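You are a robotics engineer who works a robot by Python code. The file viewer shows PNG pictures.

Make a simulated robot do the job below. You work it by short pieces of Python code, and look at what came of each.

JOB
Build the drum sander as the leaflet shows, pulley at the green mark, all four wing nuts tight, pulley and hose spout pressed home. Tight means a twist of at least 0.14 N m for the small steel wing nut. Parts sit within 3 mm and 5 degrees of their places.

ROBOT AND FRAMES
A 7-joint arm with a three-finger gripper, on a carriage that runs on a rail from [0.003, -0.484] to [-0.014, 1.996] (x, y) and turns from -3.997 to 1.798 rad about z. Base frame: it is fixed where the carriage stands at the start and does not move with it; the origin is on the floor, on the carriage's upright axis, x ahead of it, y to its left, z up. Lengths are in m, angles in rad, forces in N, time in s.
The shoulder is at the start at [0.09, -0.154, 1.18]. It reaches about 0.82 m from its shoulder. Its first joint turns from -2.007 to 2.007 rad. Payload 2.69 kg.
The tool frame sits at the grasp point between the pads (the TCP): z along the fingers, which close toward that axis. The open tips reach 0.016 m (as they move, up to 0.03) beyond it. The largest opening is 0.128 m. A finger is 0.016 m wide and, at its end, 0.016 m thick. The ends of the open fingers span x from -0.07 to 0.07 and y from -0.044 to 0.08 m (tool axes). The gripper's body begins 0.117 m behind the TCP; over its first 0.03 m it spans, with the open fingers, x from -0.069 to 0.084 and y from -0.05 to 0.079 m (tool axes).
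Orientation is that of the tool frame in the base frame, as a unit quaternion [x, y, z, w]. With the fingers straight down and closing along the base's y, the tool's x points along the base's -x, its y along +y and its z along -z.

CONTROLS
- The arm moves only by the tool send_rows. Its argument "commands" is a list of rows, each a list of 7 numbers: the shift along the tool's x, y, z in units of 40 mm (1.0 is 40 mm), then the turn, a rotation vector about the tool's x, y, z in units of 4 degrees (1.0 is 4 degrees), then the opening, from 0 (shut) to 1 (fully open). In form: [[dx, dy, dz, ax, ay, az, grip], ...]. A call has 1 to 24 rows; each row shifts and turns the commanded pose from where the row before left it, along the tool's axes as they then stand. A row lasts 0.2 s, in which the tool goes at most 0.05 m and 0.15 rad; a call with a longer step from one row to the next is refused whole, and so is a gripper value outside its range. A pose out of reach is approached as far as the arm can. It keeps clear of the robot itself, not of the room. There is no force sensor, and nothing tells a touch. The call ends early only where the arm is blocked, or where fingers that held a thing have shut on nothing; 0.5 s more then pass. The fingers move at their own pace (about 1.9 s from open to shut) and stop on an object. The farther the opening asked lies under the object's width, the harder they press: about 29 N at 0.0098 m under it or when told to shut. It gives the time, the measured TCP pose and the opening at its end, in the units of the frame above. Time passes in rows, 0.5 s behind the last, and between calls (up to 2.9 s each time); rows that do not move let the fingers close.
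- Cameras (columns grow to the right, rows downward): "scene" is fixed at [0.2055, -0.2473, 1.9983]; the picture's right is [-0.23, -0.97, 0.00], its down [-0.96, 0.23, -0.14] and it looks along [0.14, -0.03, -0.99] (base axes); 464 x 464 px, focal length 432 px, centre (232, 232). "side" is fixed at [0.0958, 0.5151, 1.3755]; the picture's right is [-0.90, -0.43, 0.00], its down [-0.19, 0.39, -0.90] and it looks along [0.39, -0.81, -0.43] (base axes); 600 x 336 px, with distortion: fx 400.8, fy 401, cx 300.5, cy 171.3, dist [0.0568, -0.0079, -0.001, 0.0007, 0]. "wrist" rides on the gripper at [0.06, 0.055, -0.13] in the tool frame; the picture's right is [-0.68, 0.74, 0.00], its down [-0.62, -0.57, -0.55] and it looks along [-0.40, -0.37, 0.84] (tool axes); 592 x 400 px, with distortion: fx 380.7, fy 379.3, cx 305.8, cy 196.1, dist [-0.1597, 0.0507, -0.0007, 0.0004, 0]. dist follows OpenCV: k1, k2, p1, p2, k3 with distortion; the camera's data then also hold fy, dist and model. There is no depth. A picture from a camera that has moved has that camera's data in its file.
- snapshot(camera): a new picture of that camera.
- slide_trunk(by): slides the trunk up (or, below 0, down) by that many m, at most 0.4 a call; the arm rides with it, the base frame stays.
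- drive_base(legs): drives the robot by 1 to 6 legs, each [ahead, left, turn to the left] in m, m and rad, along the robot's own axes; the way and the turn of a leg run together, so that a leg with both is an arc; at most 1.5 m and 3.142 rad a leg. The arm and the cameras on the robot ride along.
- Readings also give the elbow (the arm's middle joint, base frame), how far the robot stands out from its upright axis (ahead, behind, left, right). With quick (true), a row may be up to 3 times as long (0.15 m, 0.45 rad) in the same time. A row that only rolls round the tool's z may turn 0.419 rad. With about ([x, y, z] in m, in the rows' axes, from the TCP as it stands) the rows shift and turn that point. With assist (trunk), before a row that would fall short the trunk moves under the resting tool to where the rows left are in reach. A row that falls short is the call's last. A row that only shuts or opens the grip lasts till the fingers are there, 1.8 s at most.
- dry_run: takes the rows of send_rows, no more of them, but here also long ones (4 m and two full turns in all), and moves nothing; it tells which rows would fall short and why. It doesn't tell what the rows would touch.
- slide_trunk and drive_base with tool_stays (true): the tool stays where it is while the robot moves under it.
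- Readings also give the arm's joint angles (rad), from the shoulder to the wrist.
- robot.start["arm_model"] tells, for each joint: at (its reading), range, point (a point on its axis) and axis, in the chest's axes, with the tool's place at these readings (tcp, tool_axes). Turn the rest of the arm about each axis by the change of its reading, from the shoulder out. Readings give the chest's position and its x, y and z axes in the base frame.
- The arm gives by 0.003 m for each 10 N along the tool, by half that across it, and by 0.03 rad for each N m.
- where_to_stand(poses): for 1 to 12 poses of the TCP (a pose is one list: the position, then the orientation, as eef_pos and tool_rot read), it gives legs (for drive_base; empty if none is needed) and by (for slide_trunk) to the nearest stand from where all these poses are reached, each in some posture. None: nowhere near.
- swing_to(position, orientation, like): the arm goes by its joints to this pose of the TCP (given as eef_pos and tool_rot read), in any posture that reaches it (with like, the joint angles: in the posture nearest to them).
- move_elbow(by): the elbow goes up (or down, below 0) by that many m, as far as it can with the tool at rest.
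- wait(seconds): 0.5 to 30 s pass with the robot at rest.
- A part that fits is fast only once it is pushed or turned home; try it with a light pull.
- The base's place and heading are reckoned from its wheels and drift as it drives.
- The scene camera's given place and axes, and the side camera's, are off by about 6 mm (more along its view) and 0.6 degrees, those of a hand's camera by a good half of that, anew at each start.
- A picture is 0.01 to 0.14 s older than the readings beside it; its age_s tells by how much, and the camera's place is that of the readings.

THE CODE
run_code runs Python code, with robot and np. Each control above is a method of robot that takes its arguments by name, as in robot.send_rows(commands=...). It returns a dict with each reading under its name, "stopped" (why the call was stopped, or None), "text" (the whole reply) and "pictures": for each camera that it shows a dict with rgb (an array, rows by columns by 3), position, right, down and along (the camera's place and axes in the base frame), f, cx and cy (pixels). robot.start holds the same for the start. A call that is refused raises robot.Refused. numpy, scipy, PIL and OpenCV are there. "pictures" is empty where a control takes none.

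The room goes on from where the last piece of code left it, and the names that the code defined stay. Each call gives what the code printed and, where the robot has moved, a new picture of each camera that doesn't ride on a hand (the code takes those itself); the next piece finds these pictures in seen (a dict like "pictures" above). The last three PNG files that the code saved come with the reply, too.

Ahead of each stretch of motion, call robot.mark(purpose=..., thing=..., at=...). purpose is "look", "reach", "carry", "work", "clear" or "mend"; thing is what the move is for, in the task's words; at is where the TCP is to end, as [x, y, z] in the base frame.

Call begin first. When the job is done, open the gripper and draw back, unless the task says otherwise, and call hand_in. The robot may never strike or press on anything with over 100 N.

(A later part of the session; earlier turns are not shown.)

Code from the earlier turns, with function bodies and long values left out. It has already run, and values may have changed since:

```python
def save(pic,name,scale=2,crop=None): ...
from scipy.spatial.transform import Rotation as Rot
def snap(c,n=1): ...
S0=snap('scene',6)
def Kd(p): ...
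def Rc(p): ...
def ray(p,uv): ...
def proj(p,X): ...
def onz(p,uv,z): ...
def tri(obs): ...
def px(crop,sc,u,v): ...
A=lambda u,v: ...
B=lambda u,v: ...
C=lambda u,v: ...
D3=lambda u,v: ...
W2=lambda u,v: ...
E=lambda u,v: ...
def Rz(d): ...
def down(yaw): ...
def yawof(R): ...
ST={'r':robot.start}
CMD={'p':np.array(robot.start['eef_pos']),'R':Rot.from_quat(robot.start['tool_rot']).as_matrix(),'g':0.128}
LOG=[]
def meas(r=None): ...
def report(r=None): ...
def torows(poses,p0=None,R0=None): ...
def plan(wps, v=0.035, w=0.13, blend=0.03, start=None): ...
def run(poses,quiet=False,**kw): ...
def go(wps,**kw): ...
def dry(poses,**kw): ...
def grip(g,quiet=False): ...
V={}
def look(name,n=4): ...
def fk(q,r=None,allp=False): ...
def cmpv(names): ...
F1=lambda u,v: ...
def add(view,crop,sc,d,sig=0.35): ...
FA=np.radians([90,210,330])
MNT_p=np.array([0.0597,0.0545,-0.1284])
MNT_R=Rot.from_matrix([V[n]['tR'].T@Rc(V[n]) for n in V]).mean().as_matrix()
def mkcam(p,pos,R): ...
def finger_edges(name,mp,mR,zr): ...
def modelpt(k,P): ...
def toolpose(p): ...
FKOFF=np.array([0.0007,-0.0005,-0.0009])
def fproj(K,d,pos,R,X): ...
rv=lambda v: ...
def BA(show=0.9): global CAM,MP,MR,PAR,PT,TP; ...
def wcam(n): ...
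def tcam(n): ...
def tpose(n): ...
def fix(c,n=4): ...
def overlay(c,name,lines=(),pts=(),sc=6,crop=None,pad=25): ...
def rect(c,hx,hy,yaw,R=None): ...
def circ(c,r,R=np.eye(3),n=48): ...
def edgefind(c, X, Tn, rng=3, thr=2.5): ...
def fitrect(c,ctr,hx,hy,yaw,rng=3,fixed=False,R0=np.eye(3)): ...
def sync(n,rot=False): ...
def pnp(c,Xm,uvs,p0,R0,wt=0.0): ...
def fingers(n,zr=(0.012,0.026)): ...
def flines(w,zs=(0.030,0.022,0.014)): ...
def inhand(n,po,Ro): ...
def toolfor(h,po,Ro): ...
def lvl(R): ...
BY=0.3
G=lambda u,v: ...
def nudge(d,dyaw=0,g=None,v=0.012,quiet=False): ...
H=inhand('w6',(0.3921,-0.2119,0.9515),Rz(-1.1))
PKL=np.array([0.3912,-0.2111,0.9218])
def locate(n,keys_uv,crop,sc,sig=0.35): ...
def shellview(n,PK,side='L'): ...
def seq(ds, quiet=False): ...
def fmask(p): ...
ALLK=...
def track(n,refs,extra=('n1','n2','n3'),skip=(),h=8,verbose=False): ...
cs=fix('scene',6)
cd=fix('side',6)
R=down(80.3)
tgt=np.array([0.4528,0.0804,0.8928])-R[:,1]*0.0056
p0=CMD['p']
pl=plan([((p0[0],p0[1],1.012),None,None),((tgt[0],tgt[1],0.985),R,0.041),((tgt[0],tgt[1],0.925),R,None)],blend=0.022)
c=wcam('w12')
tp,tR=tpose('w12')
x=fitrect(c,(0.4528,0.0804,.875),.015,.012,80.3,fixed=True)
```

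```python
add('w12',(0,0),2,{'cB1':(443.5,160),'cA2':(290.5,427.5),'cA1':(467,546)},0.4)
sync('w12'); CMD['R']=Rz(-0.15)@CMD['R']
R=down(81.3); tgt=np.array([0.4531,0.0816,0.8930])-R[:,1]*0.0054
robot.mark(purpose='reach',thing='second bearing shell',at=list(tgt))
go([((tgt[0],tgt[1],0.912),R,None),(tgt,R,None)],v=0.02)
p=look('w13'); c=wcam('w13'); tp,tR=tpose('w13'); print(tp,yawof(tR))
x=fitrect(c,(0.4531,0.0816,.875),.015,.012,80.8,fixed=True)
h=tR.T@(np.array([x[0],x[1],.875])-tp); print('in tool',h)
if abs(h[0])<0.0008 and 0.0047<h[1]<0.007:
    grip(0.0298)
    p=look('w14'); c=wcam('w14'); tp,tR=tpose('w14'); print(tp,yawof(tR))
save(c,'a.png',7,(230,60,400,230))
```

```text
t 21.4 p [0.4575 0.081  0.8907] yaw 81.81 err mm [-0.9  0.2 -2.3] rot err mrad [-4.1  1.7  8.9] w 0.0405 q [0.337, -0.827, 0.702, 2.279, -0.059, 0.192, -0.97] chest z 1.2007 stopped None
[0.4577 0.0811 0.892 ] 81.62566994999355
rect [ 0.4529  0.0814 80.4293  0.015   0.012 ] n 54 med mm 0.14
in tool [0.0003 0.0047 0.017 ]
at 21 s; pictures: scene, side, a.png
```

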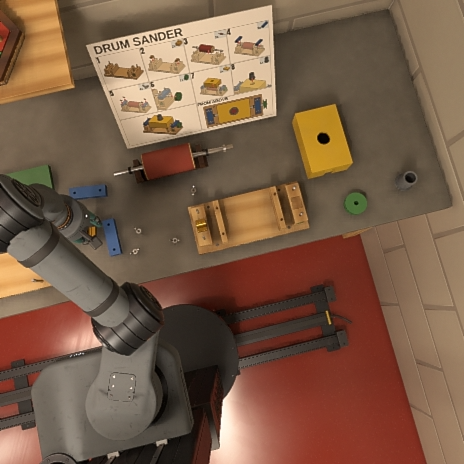

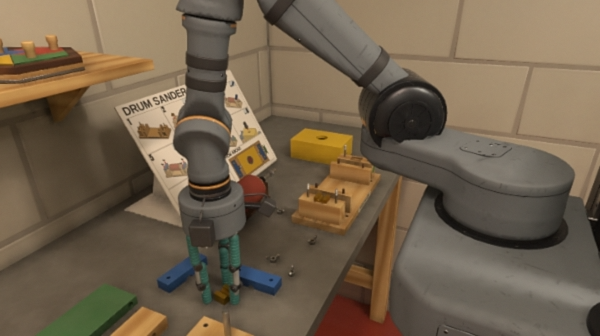

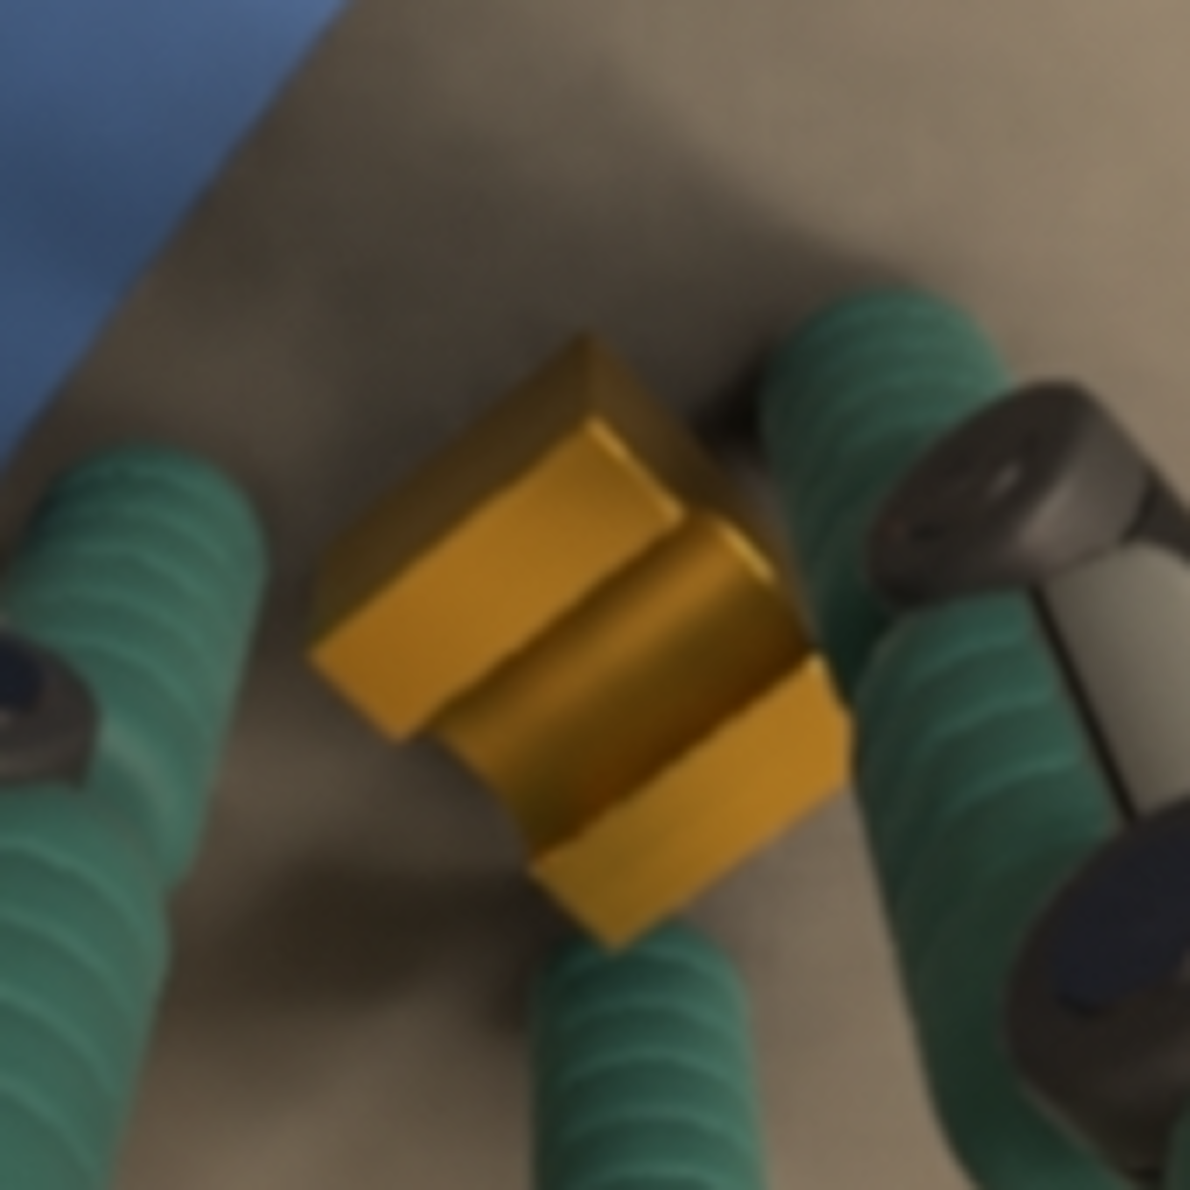

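```python
seq([(0.8,0,1.2),(0,0,0,0,0.0298)])
p=look('w14'); c=wcam('w14'); tp,tR=tpose('w14'); print(tp,yawof(tR))
po=tp+tR@H[0]
x=fitrect(c,(po[0],po[1],.875),.015,.012,yawof(tR)-11,fixed=True)
overlay(c,'a.png',[rect((x[0],x[1],.875),.015,.012,x[2]),rect((x[0],x[1],.859),.015,.012,x[2])],sc=7,crop=(230,60,400,230))
```

```text
t 22.1 p [0.4596 0.08   0.8928] yaw 81.81 err mm [ 0.4 -0.8 -1.4] rot err mrad [-4.1  1.7  8.9] w 0.0307 q [0.337, -0.824, 0.696, 2.274, -0.061, 0.202, -0.979] chest z 1.2007 stopped None
[0.4592 0.0806 0.8935] 81.69093465892702
rect [ 0.4556  0.0813 70.7077  0.015   0.012 ] n 37 med mm 0.38
at 22 s; pictures: scene, side, a.png
```

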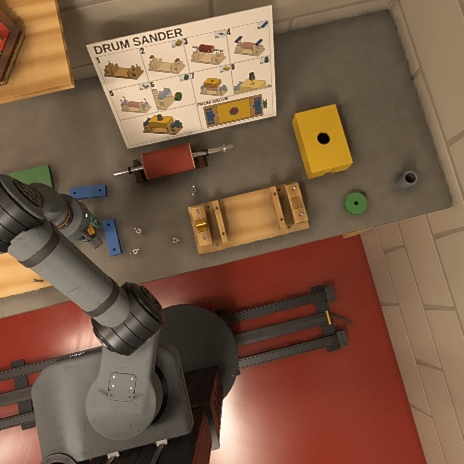

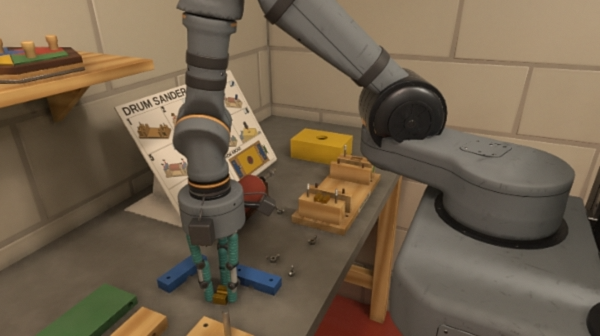

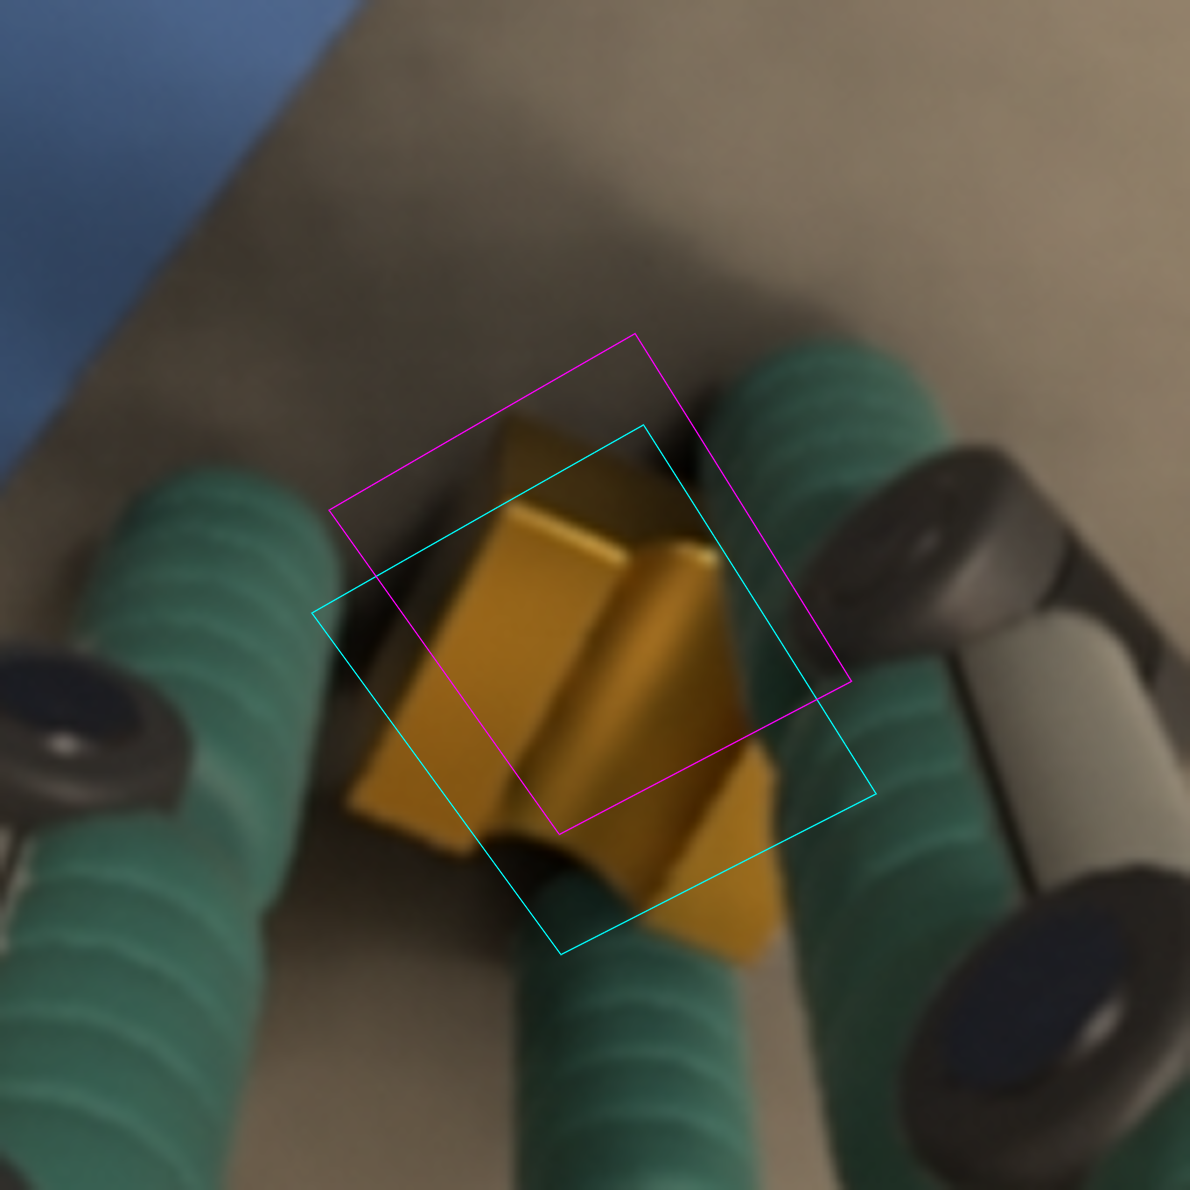

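```python
G=lambda u,v:px((230,60),7,u,v)
Xm=np.array([(-15,-12,0),(-15,12,0),(15,-12,0),(-15,12,-16)])/1000
po,Ro=pnp(c,Xm,[G(341,805),G(512,497),G(752,970),G(512,407)],(0.458,0.081,.875),Rz(105),100)
x=fitrect(c,(po[0],po[1],.875),.015,.012,yawof(Ro),fixed=True)
for a in FA: print(1000*(Rz(x[2]).T@(tp+tR@np.array([.0235*np.cos(a),.0235*np.sin(a),.02])-[x[0],x[1],.875])))
print(tri([(CAM['side'],(226,311)),(wcam('w12'),W2(1177,388))]))
overlay(c,'a.png',[rect((x[0],x[1],.875),.015,.012,x[2]),rect((x[0],x[1],.859),.015,.012,x[2])],sc=5,crop=(230,60,400,230))
save(S0,'b.png',6,(0,160,130,300))
save(snap('side',4),'c.png',5,(150,150,310,336))
```

```text
pnp [0.4567 0.0853 0.8748] euler zyx [102.75   0.02  -0.06] res [ 0.9 -0.2 -0.4  0.3 -0.3  0.5 -0.1 -0.6 -0.  -0.1]
rect [  0.4564   0.0852 103.5764   0.015    0.012 ] n 44 med mm 0.05
[ 3.5551 20.1657 -1.4882]
[  9.3004 -20.1297  -1.6242]
[-28.4692  -4.9578  -1.4809]
(array([0.3839, 0.1689, 0.9365]), [np.float64(0.6), np.float64(0.6)])
at 22 s; pictures: a.png, b.png, c.png
```

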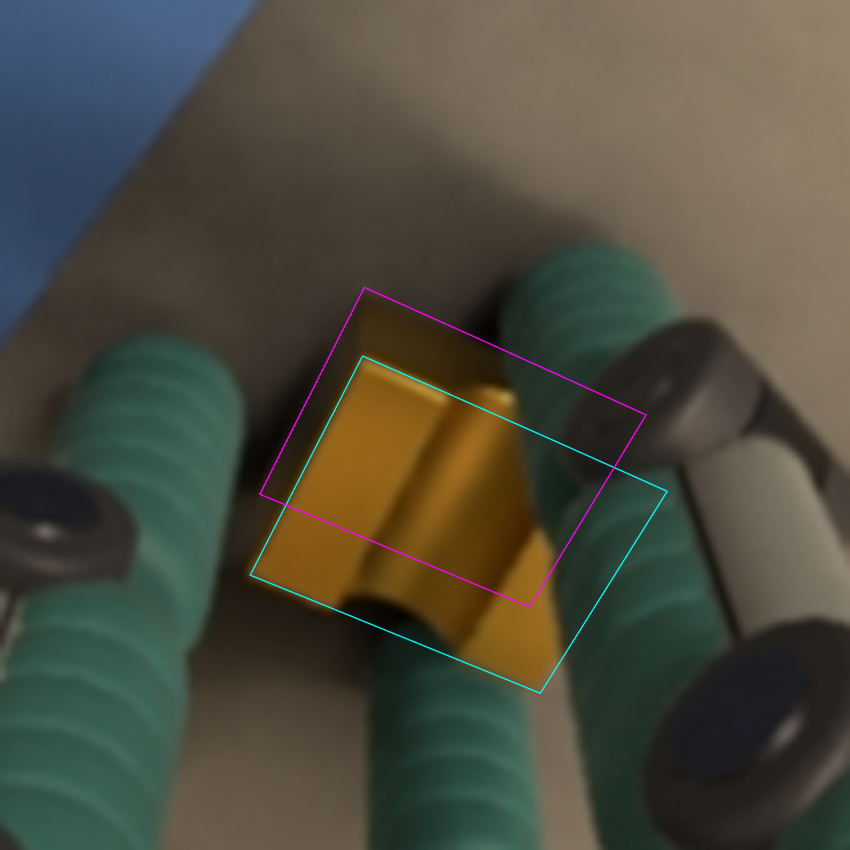

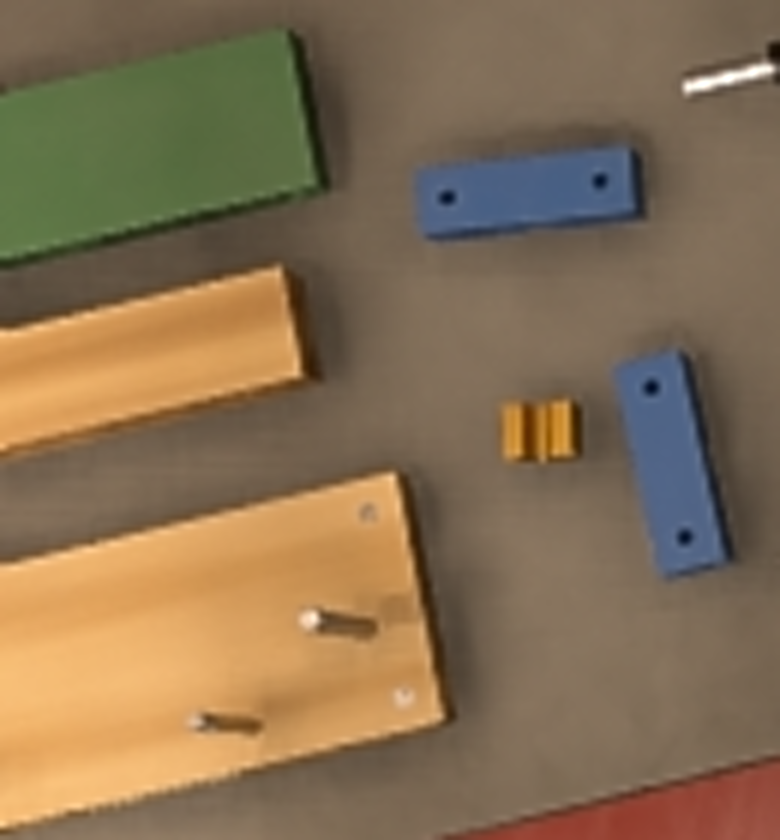

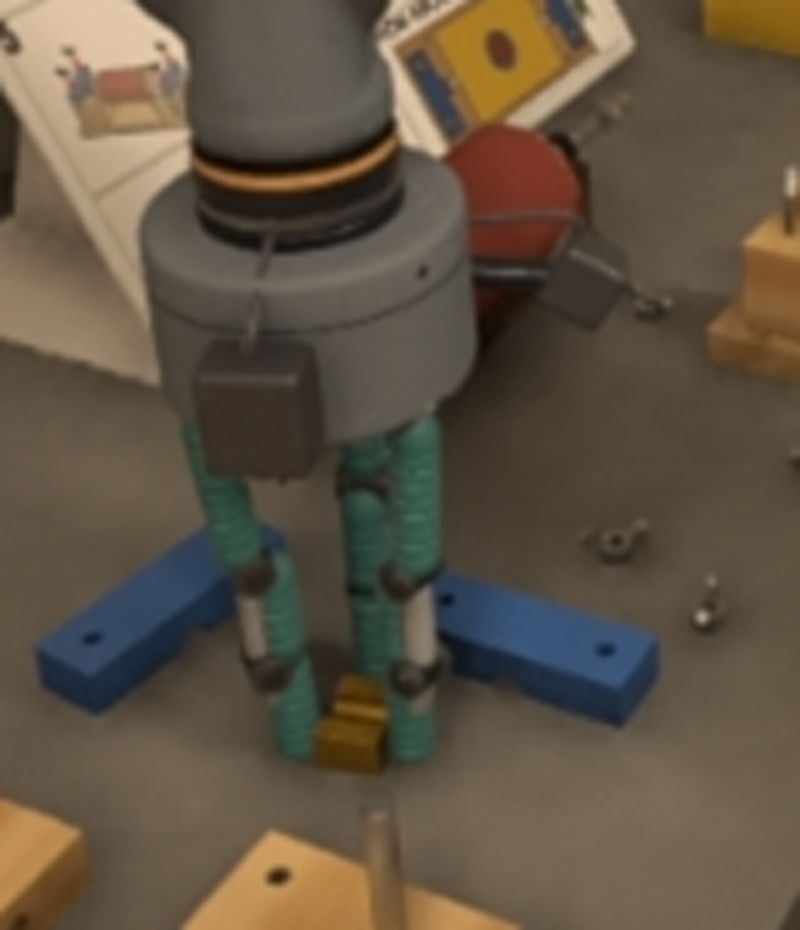

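```python
def plan_about(a,wps,start=None,**kw):
    a=np.array(a,float); s=start or (CMD['p'],CMD['R'],CMD['g'])
    return [(p-R@a,R,g) for p,R,g in plan(wps,start=(s[0]+s[1]@a,s[1],s[2]),**kw)]
def Ry(d): return Rot.from_euler('y',d,degrees=True).as_matrix()
def Rx(d): return Rot.from_euler('x',d,degrees=True).as_matrix()
sync('w14'); CMD['R']=Rx(-0.1)@CMD['R']
SH=np.array([0.4564,0.0852,0.859]); SY=103.4
PIN=np.array([-0.0100,0.0058,0.030])
R=Rz(SY)@Ry(37)@down(-30); q=SH+Rz(SY)@[0.006,0,0.0072]
pl=plan_about(PIN,[(q,R,0.038)],w=0.11,start=(CMD['p'],CMD['R'],0.038))
PKR=np.array([0.3924,-0.4611,0.9218])
R2=Rz(180.3)@Ry(37)@down(-30); q2=PKR+Rz(180.3)@[0.006,0,0.0072]
pl2=plan_about(PIN,[(q+[0,0,.13],R,None),(q2+[0,0,.07],R2,None),(q2,R2,None)],start=pl[-1])
dry(pl+pl2)
robot.mark(purpose='mend',thing='second bearing shell',at=list(pl[-1][0]))
run([(CMD['p'],CMD['R'],0.038)]+pl)
p=look('w15'); c=wcam('w15'); tp,tR=tpose('w15')
x=fitrect(c,SH+[0,0,.016],.015,.012,SY,fixed=True)
print('pinch in shell',1000*Rz(x[2]).T@(tp+tR@PIN-[x[0],x[1],.859]))
overlay(c,'a.png',[rect((x[0],x[1],.875),.015,.012,x[2]),rect((x[0],x[1],.859),.015,.012,x[2])],sc=5,crop=(230,60,400,230))
```

```text
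would fall short: row 12, 13, 14, 15, 16 (row 12: the arm would meet the robot's body; short by 0.022 m and 0.052 rad; another posture of the arm reaches the last pose; with assist the robot looks for a place from which the rows are in reach)
t 24.6 p [0.4535 0.0998 0.8971] yaw 78.62 err mm [ 0.5  0.2 -0. ] rot err mrad [-2.9  1.3 -1.5] w 0.0386 q [0.108, -1.065, 0.949, 1.951, -0.918, 0.962, 0.019] chest z 1.2007 stopped None
rect [  0.4569   0.0856 102.688    0.015    0.012 ] n 61 med mm 0.07
pinch in shell [6.5534 0.5499 7.1357]
at 25 s; pictures: scene, side, a.png
```

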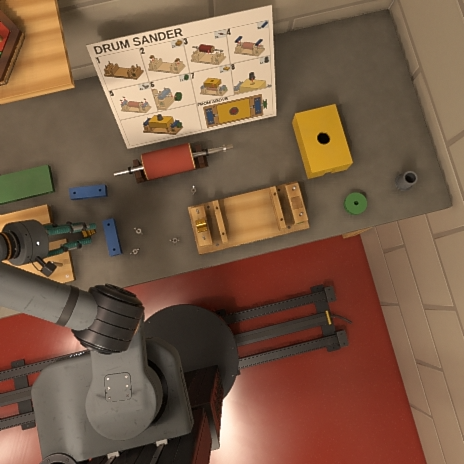

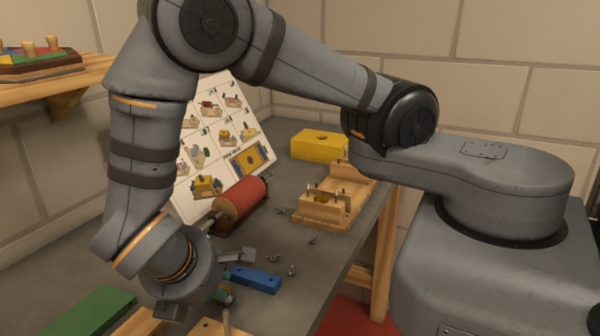

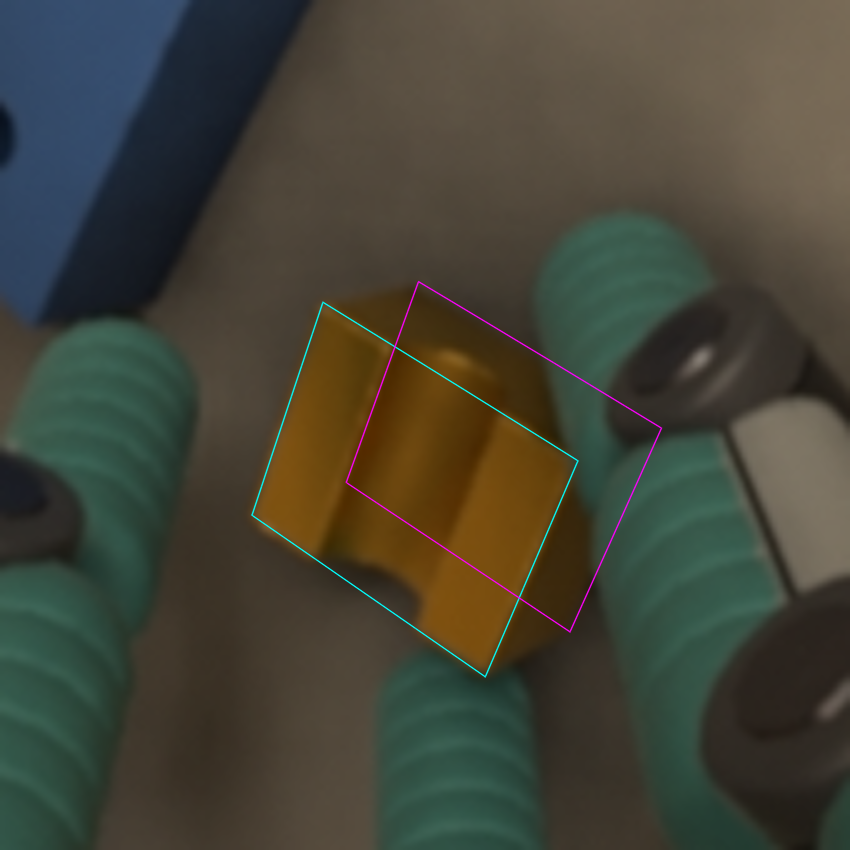

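```python
grip(0.022)
p=look('w16'); c=wcam('w16'); tp,tR=tpose('w16')
x=fitrect(c,(x[0],x[1],.875),.015,.012,SY,fixed=True)
print('pinch in shell',1000*Rz(x[2]).T@(tp+tR@PIN-[x[0],x[1],.859]))
overlay(c,'a.png',[rect((x[0],x[1],.875),.015,.012,x[2]),rect((x[0],x[1],.859),.015,.012,x[2])],sc=5,crop=(230,60,400,230))
for yy in(0.3,180.3):
    R2=Rz(yy)@Ry(37)@down(-30); q2=PKR+Rz(yy)@[0.006,0,0.0072]
    pl2=plan_about(PIN,[(q+[0,0,.13],R,None),(q2+[0,0,.07],R2,None),(q2,R2,None)])
    print(len(pl2)); dry(pl2)
    print(robot.where_to_stand(poses=[[*pl2[-1][0],*Rot.from_matrix(R2).as_quat()]])['text'])
```

```text
t 25.7 p [0.4533 0.1003 0.8967] yaw 78.74 err mm [ 0.3  0.7 -0.4] rot err mrad [-4.2  0.7  0.3] w 0.0302 q [0.11, -1.068, 0.949, 1.953, -0.918, 0.962, 0.023] chest z 1.2007 stopped None
rect [  0.4563   0.0847 103.5852   0.015    0.012 ] n 54 med mm 0.12
pinch in shell [6.6816 0.1666 6.7825]
24
would fall short: row 21 (row 21: the arm is stretched; short by 0.009 m and 0.035 rad; no clear posture reaches the last pose from here; it does with the tool turned by [0.052, -0.244, -0.035] rad about the base axes; with assist the robot looks for a place from which the rows are in reach)
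legs: [[0.0015, -0.2182, 0.0]]
by: 0.0
24
would fall short: row 16, 17, 18, 19, 20, 21, 22, 23, 24 (row 16: joint 1, 5 at its end (1 is at the shoulder); short by 0.01 m and 0.017 rad; another posture of the arm reaches the last pose; with assist the robot looks for a place from which the rows are in reach)
legs: [[0.0005, -0.0682, 0.0]]
by: 0.0
at 26 s; pictures: scene, side, a.png
```

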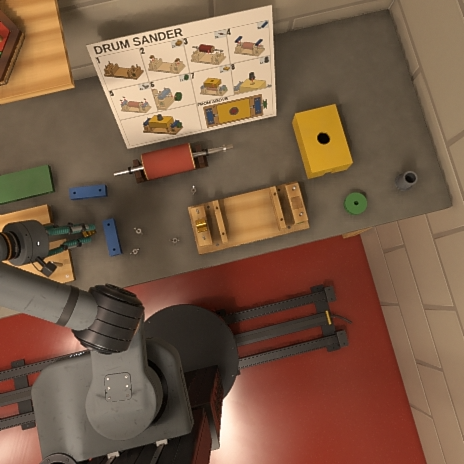

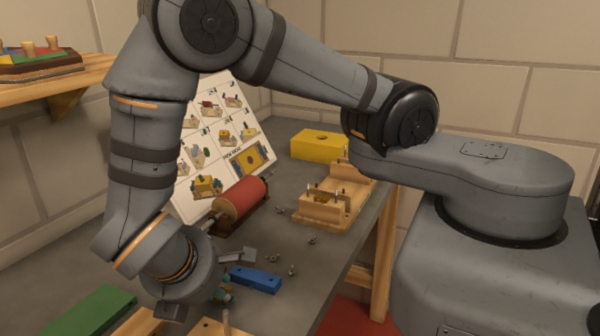

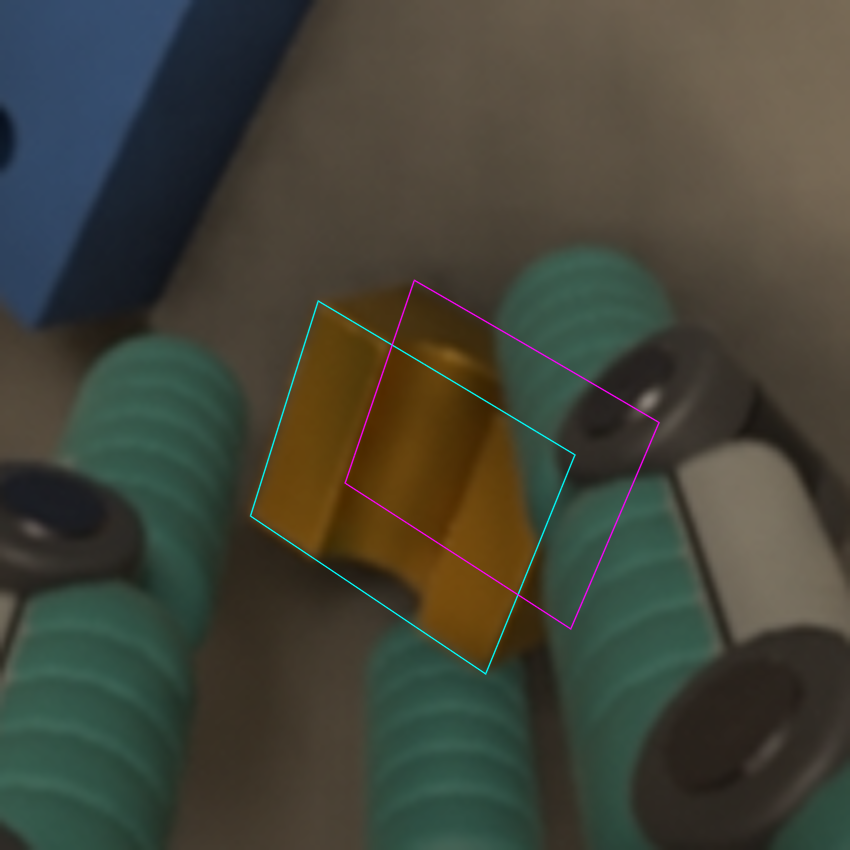

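```python
sync('w16'); H=inhand('w16',(x[0],x[1],.875),Rz(x[2]))
tg,R2=toolfor(H,PKR+[0,0,0.016],Rz(BY))
robot.mark(purpose='carry',thing='second bearing shell',at=list(tg))
run(plan_about(H[0],[((x[0],x[1],0.92),None,None),((0.43,0.02,1.01),Rz(-40)@CMD['R'],None)]))
r0=ST['r']
r=robot.drive_base(legs=[[0.0015,-0.22,0.0]]); ST['r']=r; print(r['text'])
CMD['p']=CMD['p']+np.array(r['chest position'])-r0['chest position']; report()
p=look('w17'); c=wcam('w17'); tp,tR=tpose('w17'); po=tp+tR@H[0]; Ro=tR@H[1]
overlay(c,'a.png',[rect(po,.015,.012,0,Ro)],[modelpt(k,PAR) for k in ALLK],sc=2,crop=(0,0,592,400))
```

```text
t 28.0 p [0.4358 0.0331 1.0312] yaw 38.74 err mm [-1.  -0.9 -0.5] rot err mrad [4.3 0.8 2.3] w 0.0302 q [0.143, -0.75, 0.592, 1.89, -0.74, 1.492, -0.227] chest z 1.2006 stopped None
clock: 30.2
eef_pos: [0.4382, -0.1851, 1.0309]
tool_rot: [-0.274, 0.908, -0.231, -0.218]
gripper_width: 0.0302
joint angles: [0.14, -0.749, 0.595, 1.887, -0.744, 1.494, -0.227]
elbow: [0.3723, -0.1339, 1.4171]
trunk travel left (down, up): [-0.817, 0.173]
robot x, y, heading: [0.0009, -0.2209, -0.006]
stands out: [0.561, 0.219, 2.426, 0.476]
chest position: [0.0006, -0.2183, 1.1992]
chest axes: [[1.0, -0.0032, -0.0001], [0.0032, 1.0, -0.0003], [0.0001, 0.0003, 1.0]]
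t 30.2 p [ 0.4382 -0.1851  1.0309] yaw 38.82 err mm [-0.  -0.4  0.6] rot err mrad [0.2 1.5 2.7] w 0.0302 q [0.14, -0.749, 0.595, 1.887, -0.744, 1.494, -0.227] chest z 1.1992 stopped None
at 30 s; pictures: scene, side, a.png
```

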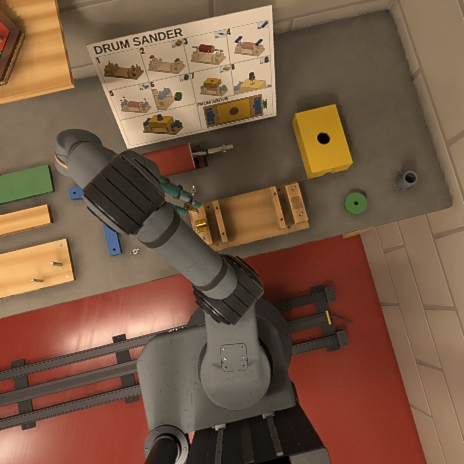

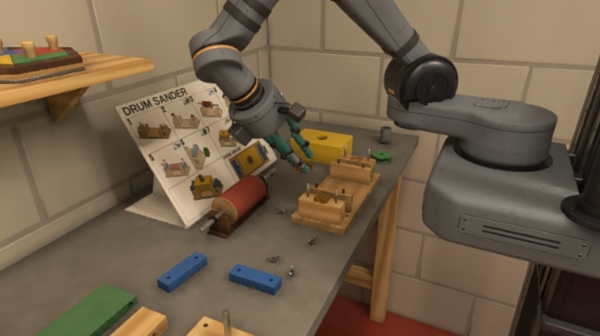

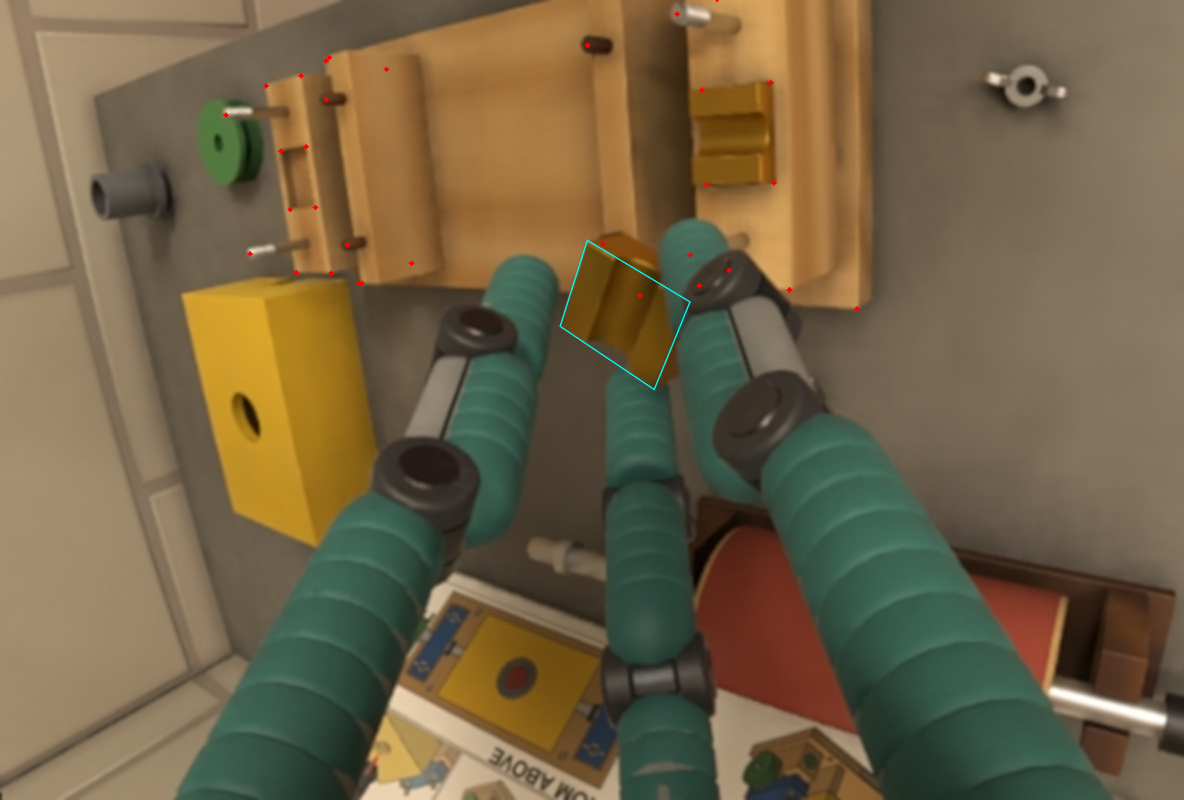

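```python
for n in V: V[n].setdefault('fkoff',FKOFF.copy())
NLOG=len(LOG)
def fkoff():
    ds=[np.array(r['eef_pos'])-fk(r['joint angles'],r)[0] for _,r in LOG[NLOG:]]+[np.array(ST['r']['eef_pos'])-fk(ST['r']['joint angles'],ST['r'])[0]]
    return np.mean(ds[-12:],0)
def toolpose(p):
    f,F=fk(p['rd']['joint angles'],p['rd']); Rm=Rc(p)@MNT_R.T
    R=Rot.from_matrix([p['tR'],Rm,F]).mean().as_matrix(); pc=p['position']-R@MNT_p
    return (p['tp']+pc+f+p['fkoff'])/3+p.get('odo',0),R
ODO=np.zeros(3)
_look=look
def look(name,n=4):
    p=_look(name,n); p['fkoff']=fkoff(); p['odo']=ODO.copy(); return p
V['w17']['fkoff']=fkoff(); print(fkoff())
sync('w17')
pl=plan_about(H[0],[(PKR+[0,0,0.085],R2,None),(PKR+[0.001,0,0.031],R2,None)],blend=0.02); dry(pl); run(pl)
p=look('w18'); shellview('w18',PKR,'R'); save(p,'b.png',2)
```

```text
[ 0.0008  0.0015 -0.0002]
every row is in reach
t 33.1 p [ 0.4097 -0.4638  0.9752] yaw -24.63 err mm [ 0.7 -2.9  0.7] rot err mrad [-6.1 -2.1  1.4] w 0.0302 q [0.599, -0.229, 0.873, 1.59, -0.691, 1.545, -0.169] chest z 1.1993 stopped None
shell top [ 0.3941 -0.4636  0.9534] minus pocket mm [ 1.7 -2.5 31.6] yaw 0.4453700351347862
a.png crop (235, 90, 390, 208) sc 8
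at 33 s; pictures: scene, side, a.png, b.png
```

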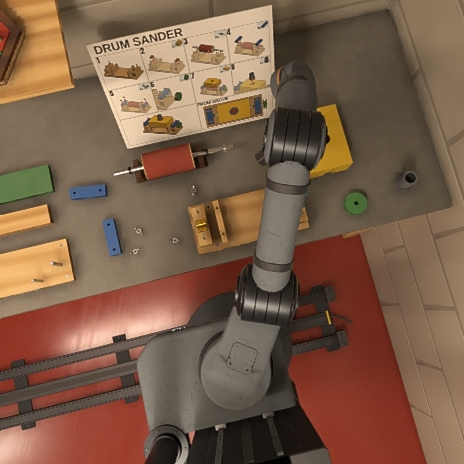

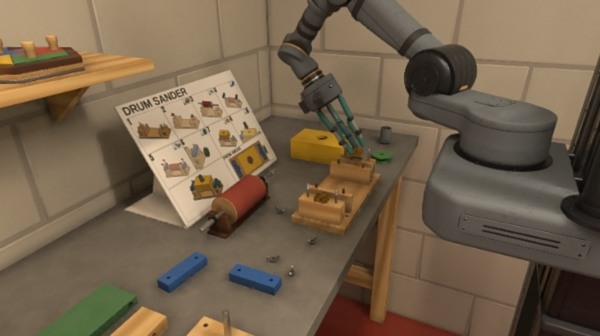

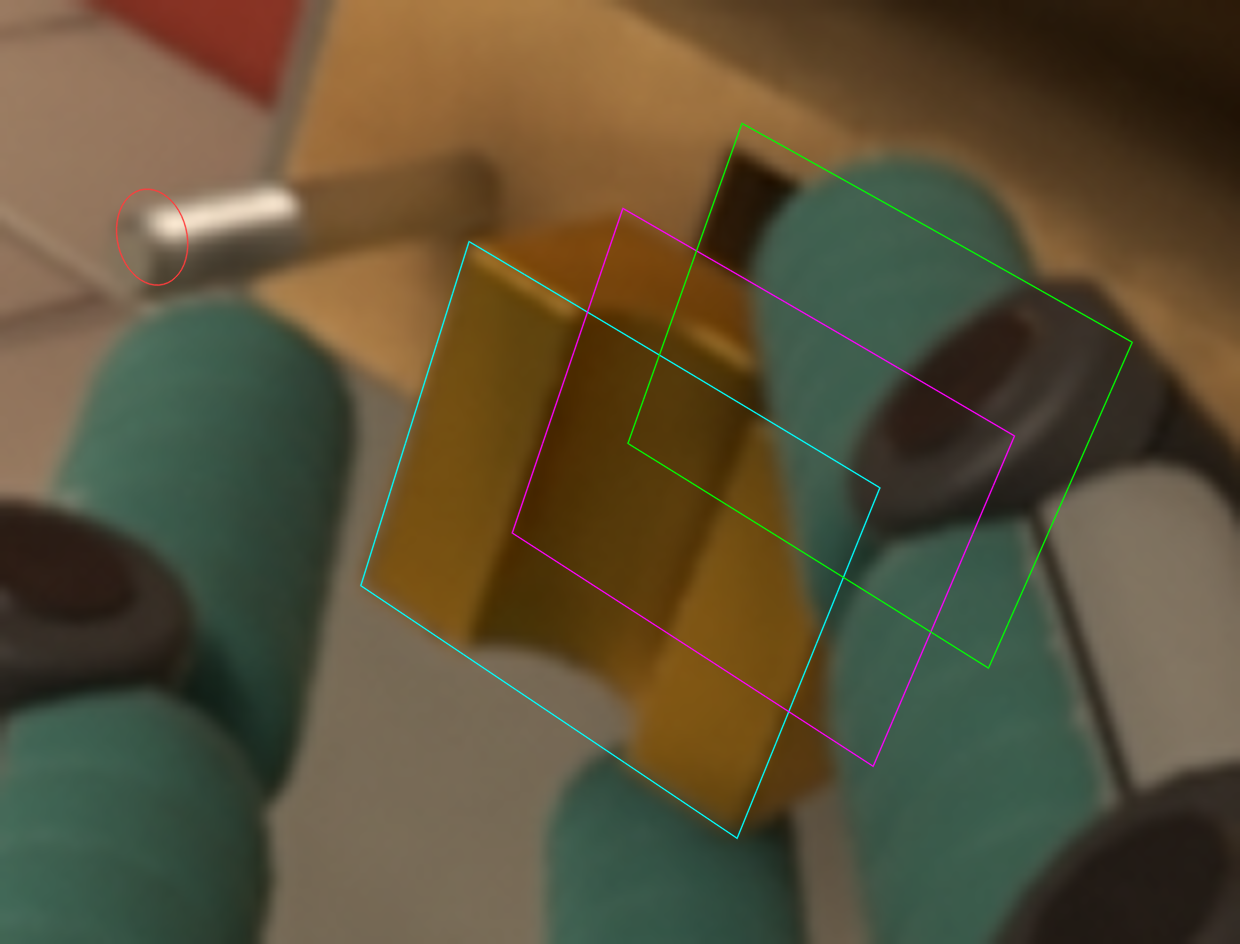

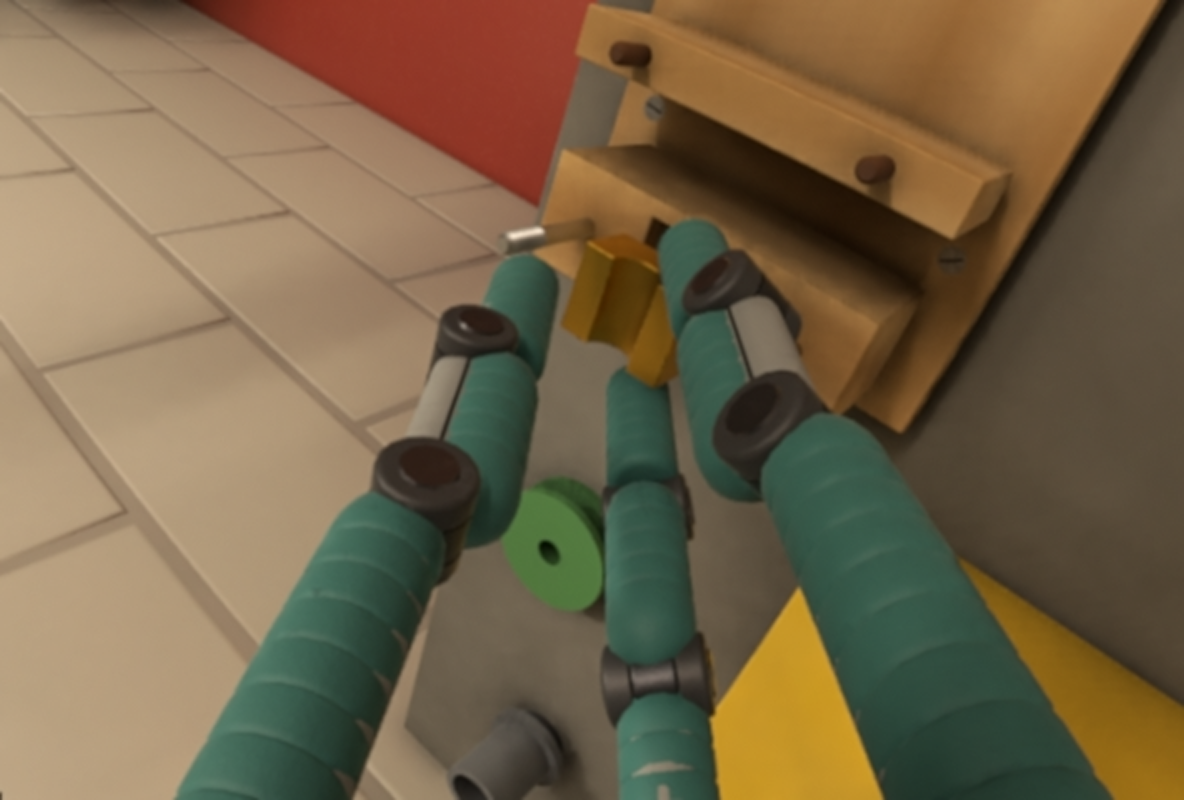

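```python
save(V['w18'],'a.png',5,(240,0,520,230)); save(V['w17'],'b.png',7,(40,15,230,175)); save(V['w17'],'c.png',5,(280,0,550,170))
```

```text
at 33 s; pictures: a.png, b.png, c.png
```

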